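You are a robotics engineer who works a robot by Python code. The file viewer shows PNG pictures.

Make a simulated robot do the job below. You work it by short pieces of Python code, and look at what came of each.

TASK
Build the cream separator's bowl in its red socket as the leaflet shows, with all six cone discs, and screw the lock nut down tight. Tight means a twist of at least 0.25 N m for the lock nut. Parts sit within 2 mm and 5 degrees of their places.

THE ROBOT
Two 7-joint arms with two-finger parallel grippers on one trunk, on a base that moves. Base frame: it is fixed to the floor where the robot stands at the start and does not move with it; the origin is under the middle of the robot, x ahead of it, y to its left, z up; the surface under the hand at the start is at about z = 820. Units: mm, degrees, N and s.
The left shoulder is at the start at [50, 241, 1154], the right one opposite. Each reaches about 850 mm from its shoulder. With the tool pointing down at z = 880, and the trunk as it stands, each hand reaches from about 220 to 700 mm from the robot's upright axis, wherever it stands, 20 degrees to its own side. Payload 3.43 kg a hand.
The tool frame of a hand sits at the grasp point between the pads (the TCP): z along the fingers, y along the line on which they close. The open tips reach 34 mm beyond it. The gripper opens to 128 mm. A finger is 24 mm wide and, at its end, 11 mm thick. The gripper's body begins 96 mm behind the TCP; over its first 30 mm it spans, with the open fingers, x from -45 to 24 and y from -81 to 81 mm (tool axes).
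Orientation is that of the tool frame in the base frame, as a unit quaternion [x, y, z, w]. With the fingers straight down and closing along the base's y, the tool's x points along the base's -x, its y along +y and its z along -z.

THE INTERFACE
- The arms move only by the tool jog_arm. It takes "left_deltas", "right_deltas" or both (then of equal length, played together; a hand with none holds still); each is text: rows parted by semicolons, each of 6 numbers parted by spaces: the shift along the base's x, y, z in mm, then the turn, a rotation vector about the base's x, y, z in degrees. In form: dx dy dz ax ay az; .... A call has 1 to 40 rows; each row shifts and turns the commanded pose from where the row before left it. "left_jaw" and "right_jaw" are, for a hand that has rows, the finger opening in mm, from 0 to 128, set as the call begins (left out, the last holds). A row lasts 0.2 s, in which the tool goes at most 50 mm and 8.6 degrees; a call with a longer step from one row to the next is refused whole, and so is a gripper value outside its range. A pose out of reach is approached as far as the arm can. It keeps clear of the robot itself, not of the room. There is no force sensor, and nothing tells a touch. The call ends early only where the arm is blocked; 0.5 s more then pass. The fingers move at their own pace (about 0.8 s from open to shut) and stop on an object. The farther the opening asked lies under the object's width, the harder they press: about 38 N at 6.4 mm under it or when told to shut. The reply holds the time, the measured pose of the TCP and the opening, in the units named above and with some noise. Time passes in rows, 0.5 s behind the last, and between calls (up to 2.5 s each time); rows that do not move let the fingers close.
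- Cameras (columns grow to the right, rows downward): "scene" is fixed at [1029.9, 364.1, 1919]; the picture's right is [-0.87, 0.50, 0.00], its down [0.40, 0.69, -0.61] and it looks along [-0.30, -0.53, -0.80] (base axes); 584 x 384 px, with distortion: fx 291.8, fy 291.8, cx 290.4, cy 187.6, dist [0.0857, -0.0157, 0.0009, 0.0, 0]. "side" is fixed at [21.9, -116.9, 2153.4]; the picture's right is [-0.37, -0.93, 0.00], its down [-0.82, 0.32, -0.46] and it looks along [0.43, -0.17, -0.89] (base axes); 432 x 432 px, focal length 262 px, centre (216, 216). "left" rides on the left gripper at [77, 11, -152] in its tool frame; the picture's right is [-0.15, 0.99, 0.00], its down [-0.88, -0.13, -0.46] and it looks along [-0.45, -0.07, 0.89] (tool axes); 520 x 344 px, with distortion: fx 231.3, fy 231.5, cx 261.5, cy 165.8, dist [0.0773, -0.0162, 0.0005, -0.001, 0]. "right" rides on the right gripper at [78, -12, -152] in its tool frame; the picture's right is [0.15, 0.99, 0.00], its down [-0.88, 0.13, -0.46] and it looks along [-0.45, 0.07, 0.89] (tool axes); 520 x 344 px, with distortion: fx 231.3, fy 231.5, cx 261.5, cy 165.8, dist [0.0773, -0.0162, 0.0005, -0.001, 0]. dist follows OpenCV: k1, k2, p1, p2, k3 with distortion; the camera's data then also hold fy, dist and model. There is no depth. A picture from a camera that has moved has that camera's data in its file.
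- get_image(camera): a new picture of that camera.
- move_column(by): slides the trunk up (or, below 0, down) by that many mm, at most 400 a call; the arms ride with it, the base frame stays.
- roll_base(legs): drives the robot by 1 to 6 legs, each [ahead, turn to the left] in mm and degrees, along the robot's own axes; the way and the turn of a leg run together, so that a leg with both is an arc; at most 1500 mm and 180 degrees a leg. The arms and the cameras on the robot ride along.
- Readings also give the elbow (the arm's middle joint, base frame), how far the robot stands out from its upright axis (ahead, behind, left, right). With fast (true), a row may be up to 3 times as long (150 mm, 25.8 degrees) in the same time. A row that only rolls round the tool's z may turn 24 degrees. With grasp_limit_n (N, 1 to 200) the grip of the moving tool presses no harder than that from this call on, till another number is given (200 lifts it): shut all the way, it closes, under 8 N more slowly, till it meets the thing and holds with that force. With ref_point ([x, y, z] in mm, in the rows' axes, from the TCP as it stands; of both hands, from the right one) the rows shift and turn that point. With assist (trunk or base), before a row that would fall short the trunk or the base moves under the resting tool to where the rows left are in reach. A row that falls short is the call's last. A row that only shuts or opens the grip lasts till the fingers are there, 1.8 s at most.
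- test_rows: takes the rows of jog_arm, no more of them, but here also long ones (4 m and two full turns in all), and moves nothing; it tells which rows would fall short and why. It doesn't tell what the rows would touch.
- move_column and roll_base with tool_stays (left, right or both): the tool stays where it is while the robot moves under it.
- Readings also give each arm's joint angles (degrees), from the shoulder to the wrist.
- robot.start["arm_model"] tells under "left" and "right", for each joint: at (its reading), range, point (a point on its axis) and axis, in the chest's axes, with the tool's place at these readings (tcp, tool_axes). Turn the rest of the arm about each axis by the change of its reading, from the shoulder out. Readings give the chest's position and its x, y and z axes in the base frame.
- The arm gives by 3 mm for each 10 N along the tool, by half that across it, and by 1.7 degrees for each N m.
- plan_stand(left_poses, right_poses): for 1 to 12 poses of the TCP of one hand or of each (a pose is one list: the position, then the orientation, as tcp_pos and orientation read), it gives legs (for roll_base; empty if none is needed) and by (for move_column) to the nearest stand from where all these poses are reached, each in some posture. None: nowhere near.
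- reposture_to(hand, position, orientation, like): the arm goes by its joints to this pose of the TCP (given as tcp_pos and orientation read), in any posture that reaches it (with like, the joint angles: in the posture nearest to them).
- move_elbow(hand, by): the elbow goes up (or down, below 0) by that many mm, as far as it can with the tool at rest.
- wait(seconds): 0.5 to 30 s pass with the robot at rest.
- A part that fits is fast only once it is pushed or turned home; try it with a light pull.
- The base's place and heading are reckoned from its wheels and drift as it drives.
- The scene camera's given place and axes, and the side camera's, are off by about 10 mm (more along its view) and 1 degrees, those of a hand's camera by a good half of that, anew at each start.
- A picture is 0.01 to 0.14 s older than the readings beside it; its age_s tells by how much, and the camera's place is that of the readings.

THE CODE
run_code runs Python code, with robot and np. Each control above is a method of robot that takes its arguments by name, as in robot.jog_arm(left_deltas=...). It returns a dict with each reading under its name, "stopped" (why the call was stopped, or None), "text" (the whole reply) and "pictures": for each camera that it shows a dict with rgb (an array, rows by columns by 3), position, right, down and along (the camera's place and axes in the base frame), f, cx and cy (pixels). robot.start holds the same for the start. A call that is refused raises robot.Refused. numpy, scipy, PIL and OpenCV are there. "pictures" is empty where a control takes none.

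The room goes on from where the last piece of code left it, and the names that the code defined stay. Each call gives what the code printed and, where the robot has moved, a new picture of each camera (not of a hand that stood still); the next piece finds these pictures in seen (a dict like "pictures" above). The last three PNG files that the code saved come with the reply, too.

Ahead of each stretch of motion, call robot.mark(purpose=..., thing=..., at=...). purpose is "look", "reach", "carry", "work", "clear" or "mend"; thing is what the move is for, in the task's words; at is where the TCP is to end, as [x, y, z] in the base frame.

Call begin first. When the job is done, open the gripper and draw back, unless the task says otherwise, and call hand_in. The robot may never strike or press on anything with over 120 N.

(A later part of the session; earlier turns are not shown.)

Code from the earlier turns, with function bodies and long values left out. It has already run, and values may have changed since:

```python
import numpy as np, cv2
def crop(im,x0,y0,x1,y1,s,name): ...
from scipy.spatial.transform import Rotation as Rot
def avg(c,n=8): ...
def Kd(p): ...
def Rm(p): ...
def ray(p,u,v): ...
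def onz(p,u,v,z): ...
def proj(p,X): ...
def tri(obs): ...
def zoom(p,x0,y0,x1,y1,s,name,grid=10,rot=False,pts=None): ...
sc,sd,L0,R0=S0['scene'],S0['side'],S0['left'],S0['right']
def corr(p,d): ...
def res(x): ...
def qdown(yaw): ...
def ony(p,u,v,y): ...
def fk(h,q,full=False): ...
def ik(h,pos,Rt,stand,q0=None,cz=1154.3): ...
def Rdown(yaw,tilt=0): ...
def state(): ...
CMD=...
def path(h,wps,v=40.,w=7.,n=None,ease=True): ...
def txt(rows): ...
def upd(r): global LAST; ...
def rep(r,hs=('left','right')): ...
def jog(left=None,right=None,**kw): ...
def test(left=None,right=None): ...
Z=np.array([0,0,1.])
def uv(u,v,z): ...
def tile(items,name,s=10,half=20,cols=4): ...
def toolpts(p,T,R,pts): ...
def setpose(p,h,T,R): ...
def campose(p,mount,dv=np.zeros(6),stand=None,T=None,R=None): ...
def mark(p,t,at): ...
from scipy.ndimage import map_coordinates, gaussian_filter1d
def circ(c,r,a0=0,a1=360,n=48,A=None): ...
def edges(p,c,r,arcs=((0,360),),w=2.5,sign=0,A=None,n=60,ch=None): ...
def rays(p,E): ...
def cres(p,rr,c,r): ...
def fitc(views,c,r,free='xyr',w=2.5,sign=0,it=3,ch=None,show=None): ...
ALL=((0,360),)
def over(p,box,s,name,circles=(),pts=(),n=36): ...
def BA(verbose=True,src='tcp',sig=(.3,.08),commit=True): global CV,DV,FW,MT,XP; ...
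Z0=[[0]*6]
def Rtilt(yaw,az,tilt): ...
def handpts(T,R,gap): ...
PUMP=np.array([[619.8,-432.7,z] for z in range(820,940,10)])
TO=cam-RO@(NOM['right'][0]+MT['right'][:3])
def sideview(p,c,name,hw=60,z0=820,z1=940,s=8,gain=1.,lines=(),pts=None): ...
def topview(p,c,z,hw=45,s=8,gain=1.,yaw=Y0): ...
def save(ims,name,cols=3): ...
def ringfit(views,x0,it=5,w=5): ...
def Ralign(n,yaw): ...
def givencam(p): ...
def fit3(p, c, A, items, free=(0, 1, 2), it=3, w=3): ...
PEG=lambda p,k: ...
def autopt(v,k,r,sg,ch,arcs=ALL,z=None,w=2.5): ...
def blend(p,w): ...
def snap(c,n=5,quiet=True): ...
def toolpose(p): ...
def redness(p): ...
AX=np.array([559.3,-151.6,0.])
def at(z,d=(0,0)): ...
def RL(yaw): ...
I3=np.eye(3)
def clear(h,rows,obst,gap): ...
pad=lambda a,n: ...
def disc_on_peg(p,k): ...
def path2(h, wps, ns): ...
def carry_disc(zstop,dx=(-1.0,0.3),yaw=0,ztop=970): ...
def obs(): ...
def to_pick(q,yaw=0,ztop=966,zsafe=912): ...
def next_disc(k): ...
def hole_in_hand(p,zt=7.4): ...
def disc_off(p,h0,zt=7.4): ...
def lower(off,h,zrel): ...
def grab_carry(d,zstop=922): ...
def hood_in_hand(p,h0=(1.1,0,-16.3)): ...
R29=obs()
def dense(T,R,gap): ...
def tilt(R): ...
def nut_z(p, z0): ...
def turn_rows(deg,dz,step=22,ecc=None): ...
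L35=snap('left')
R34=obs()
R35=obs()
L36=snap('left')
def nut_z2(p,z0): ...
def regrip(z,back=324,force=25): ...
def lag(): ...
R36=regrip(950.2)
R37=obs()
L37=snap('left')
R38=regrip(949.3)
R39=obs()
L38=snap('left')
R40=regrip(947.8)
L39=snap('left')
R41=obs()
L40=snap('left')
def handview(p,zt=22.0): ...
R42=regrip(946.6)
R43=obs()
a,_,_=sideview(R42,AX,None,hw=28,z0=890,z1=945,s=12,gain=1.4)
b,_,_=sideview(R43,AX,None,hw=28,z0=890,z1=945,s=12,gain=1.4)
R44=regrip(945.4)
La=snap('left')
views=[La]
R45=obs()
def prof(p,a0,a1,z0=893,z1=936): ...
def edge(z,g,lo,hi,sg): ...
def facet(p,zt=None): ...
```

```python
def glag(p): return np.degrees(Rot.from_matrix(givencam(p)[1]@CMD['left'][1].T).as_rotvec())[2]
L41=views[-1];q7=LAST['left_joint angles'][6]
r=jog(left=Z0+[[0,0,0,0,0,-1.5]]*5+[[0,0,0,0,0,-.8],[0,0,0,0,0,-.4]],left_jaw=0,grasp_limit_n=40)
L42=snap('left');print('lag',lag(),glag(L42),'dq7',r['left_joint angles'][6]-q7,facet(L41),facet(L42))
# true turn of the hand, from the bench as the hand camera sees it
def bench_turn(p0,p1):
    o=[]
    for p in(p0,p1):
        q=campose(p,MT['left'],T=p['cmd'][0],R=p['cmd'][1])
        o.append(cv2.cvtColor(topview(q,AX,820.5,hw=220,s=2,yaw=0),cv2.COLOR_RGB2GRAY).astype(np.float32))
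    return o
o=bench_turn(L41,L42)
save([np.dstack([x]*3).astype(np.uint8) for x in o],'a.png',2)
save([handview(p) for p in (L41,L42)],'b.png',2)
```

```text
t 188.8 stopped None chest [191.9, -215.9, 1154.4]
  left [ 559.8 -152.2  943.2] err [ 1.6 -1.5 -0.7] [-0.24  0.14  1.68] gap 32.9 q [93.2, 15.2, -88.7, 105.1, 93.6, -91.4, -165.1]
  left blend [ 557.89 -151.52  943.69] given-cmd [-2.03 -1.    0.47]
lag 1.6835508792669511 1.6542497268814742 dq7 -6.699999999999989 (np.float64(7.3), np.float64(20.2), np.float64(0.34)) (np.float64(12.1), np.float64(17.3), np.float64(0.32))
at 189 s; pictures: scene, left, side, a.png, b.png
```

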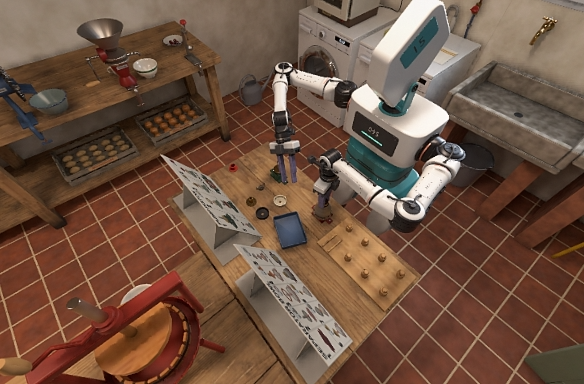

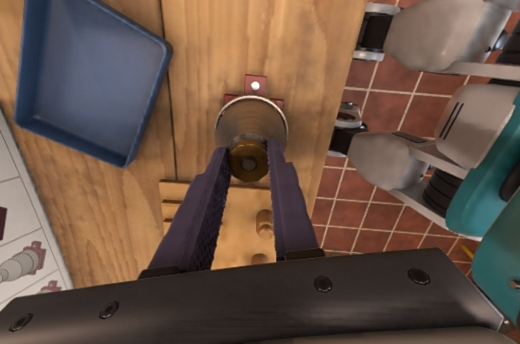

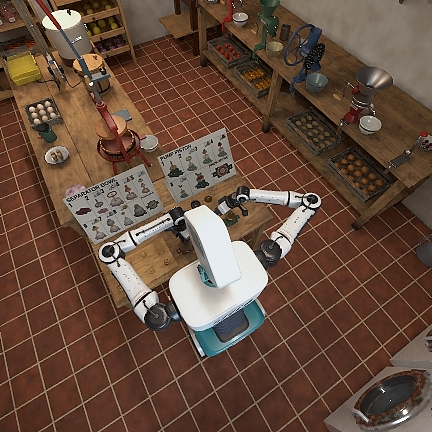

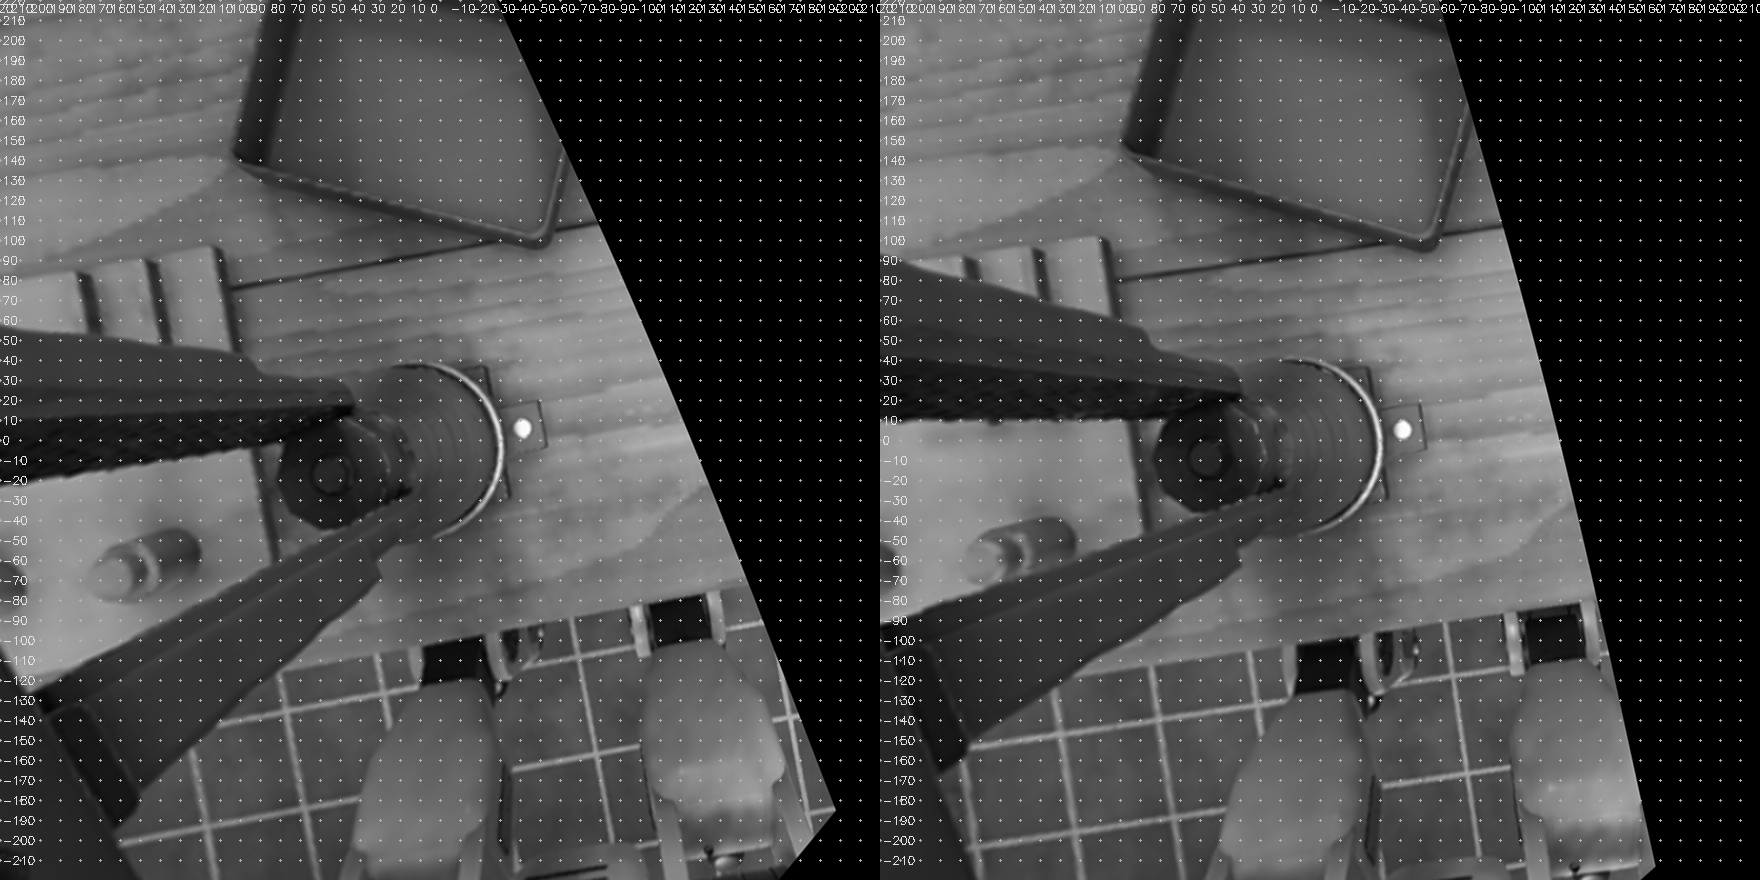

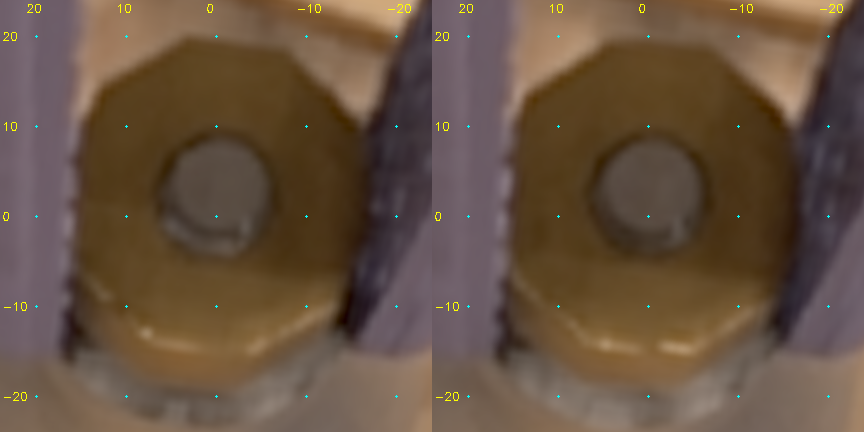

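```python
mark('clear','lock nut',at(1030,(-5,40)))
r=jog(left=Z0,left_jaw=70,grasp_limit_n=200)
print('lag after release',lag())
L43=snap('left');print(facet(L43))
p0=CMD['left'][0].copy()
r=jog(left=[[0,0,14,0,0,0],[0,2,28,0,0,4],[-2,14,28,0,0,6],[-3,24,16,0,0,4]])
R46=obs();L44=snap('left')
z,g=prof(R46,-5,6);hd=edge(z,g.mean(1),898,903,-1);print(hd,edge(z,g[:,0],903.5,912,1)-hd,edge(z,g[:,0],916,921,-1)-hd)
save([sideview(p,AX,None,hw=50,z0=795,z1=940,s=6,gain=1.4)[0] for p in (R29,R46)],'a.png',2)
zoom(L44,140,60,340,220,6,'b.png')
```

```text
t 189.8 stopped None chest [192.0, -215.7, 1154.4]
  left [ 560.1 -151.2  944.7] err [ 1.9 -0.5  0.8] [-0.21 -0.01  0.19] gap 69.9 q [93.2, 15.3, -88.7, 105.1, 93.6, -91.5, -166.8]
lag after release 0.18914296867402924
  left blend [ 558.23 -150.82  944.23] given-cmd [-0.97  0.83  1.1 ]
(np.float64(16.5), np.float64(20.9), np.float64(0.29))
t 191.1 stopped None chest [192.1, -215.9, 1154.3]
  left [ 555.7 -111.3 1030.5] err [ 2.5 -0.6  0.6] [-0.24  0.07 -0.14] gap 69.9 q [101.2, 21.9, -81.8, 106.4, 103.9, -98.9, -156.6]
  right blend [ 626.55 -331.06  949.56] given-cmd [-1.08 -2.51  0.28]
  left blend [ 553.43 -110.94 1029.79] given-cmd [-0.76  0.45 -0.43]
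900.5999999999931 5.249999999995225 18.049999999983584
at 191 s; pictures: scene, left, side, a.png, b.png
```

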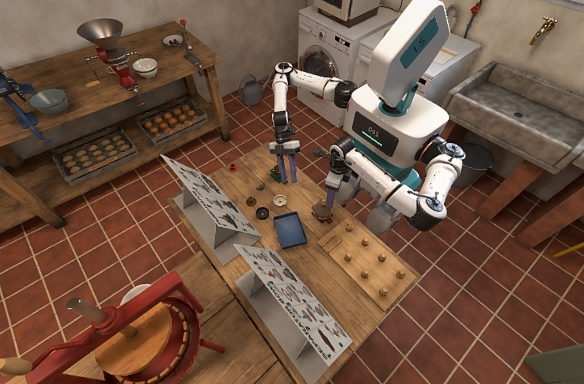

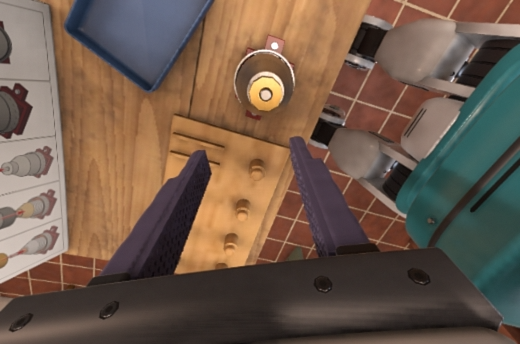

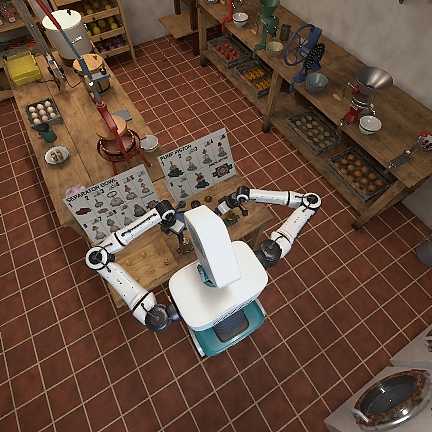

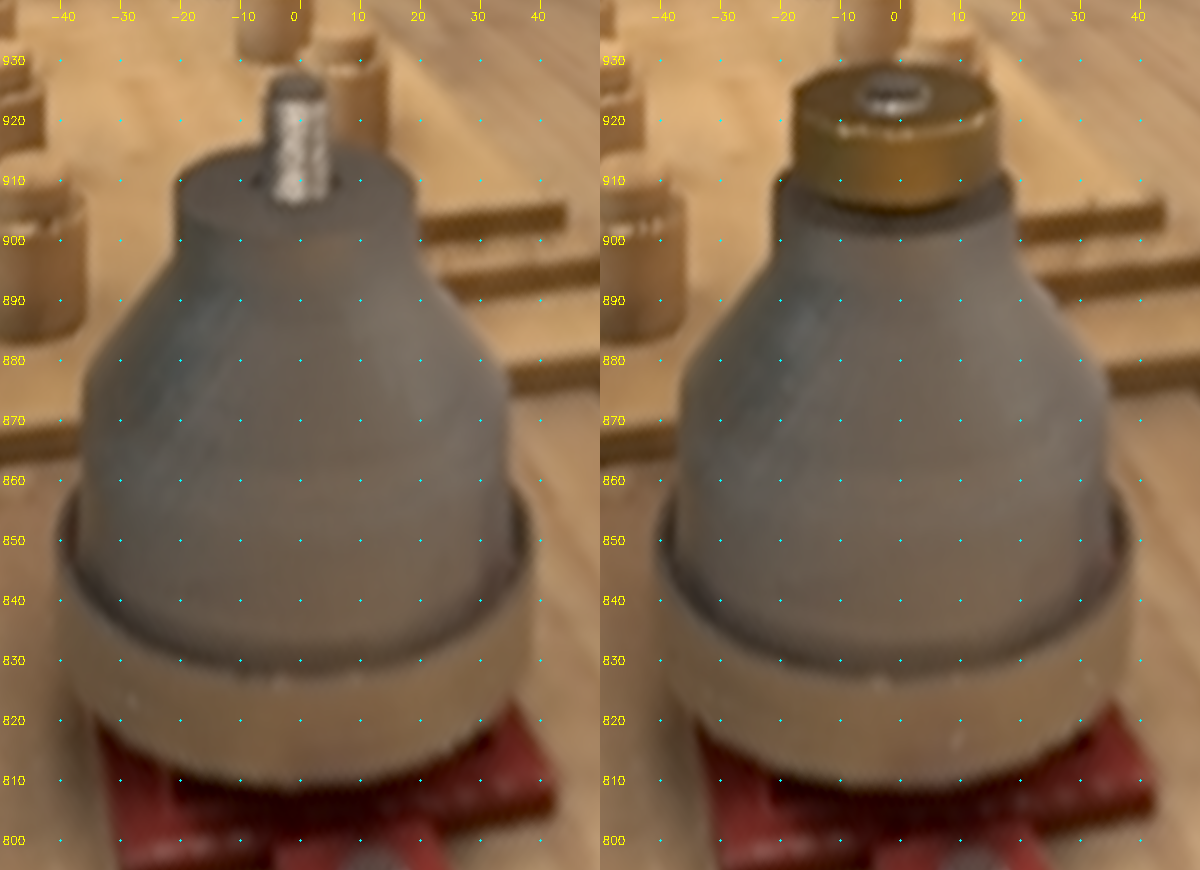

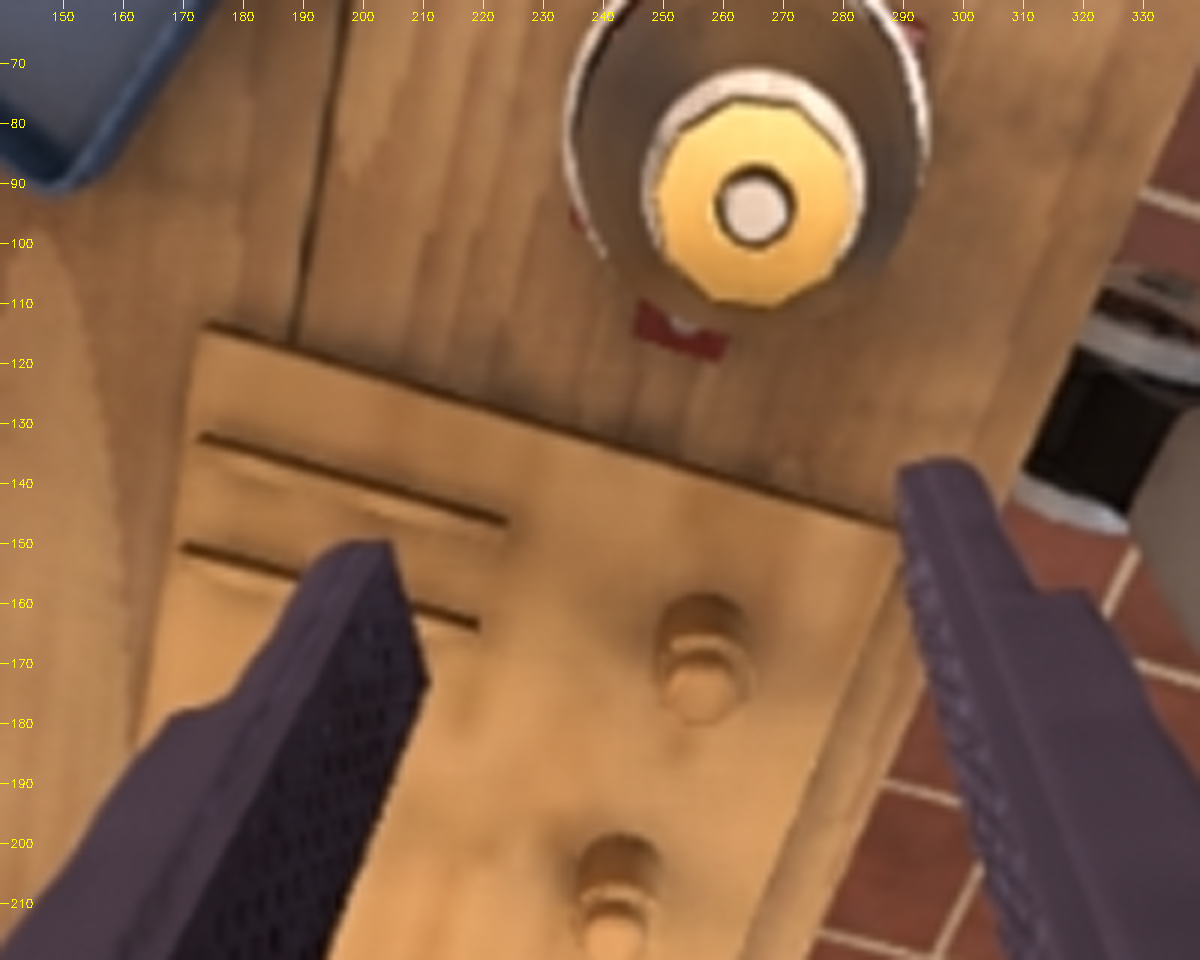

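```python
rl=path('left',[([535,0,1085],RL(-215))],v=36)
rr=path('right',[(TO+[-5,-25,110],Rtilt(22,63,25))],v=36)
print(clear('right',rr,PUMP,44))
mark('clear','separator bowl',[535,0,1085])
r=jog(left=rl,right=rr)
E=snap('scene',8)
a=cv2.resize(sc['rgb'][140:345,205:430],None,fx=3.2,fy=3.2,interpolation=cv2.INTER_CUBIC)
b=cv2.resize(E['rgb'][140:345,205:430],None,fx=3.2,fy=3.2,interpolation=cv2.INTER_CUBIC)
save([a,b],'a.png',2)
```

```text
57.0
t 192.6 stopped None chest [191.3, -214.7, 1156.0]
  left [ 535.5   -1.9 1087. ] err [ 0.5 -1.9  2. ] [-0.44 -0.24 -0.27] gap 69.9 q [106.4, 41.1, -77.0, 112.5, 110.9, -106.0, -148.5]
  right [ 620.  -357.1 1059.6] err [-1.83 -1.85  0.05] [-0.   -0.06  0.08] gap 43.3 q [99.7, 68.5, -77.2, 121.5, -71.5, 81.8, -137.1]
at 193 s; pictures: scene, right, left, side, a.png
```

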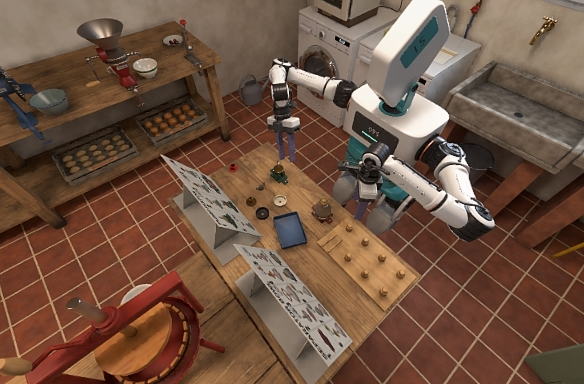

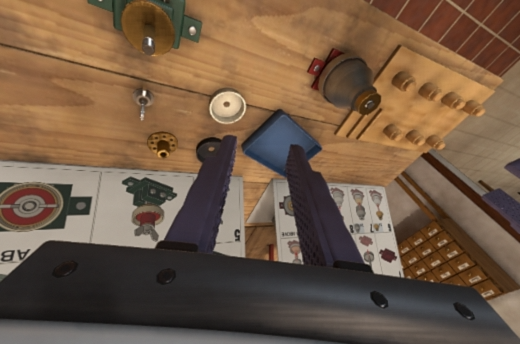

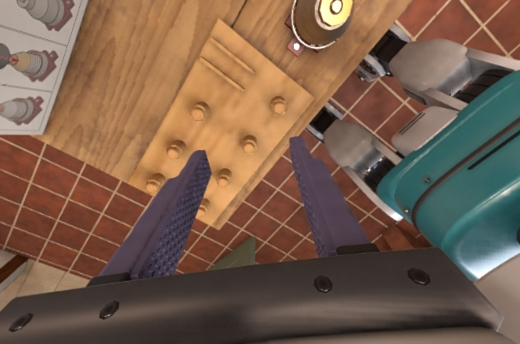

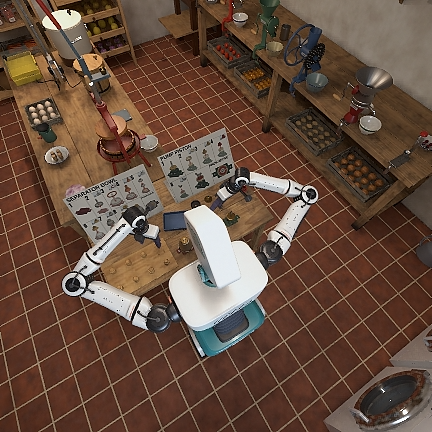

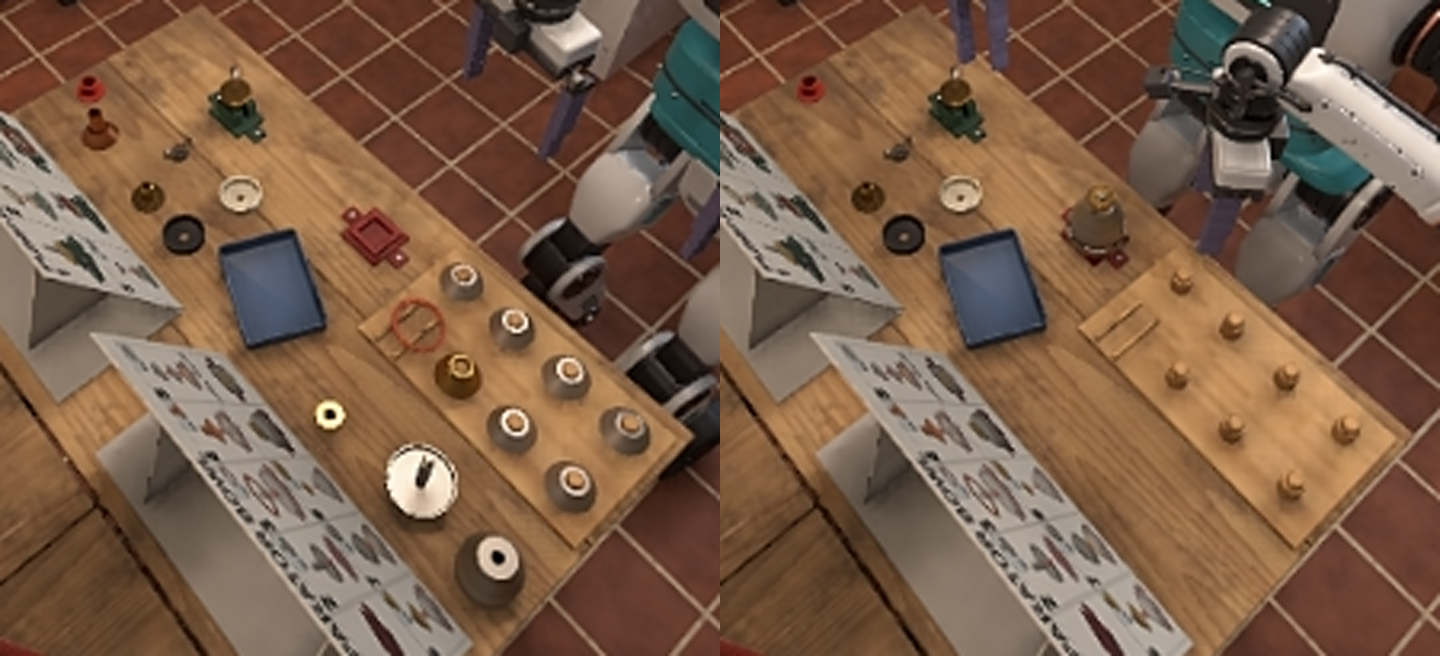

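Request:
hand_in()

```text
Handed in.
```

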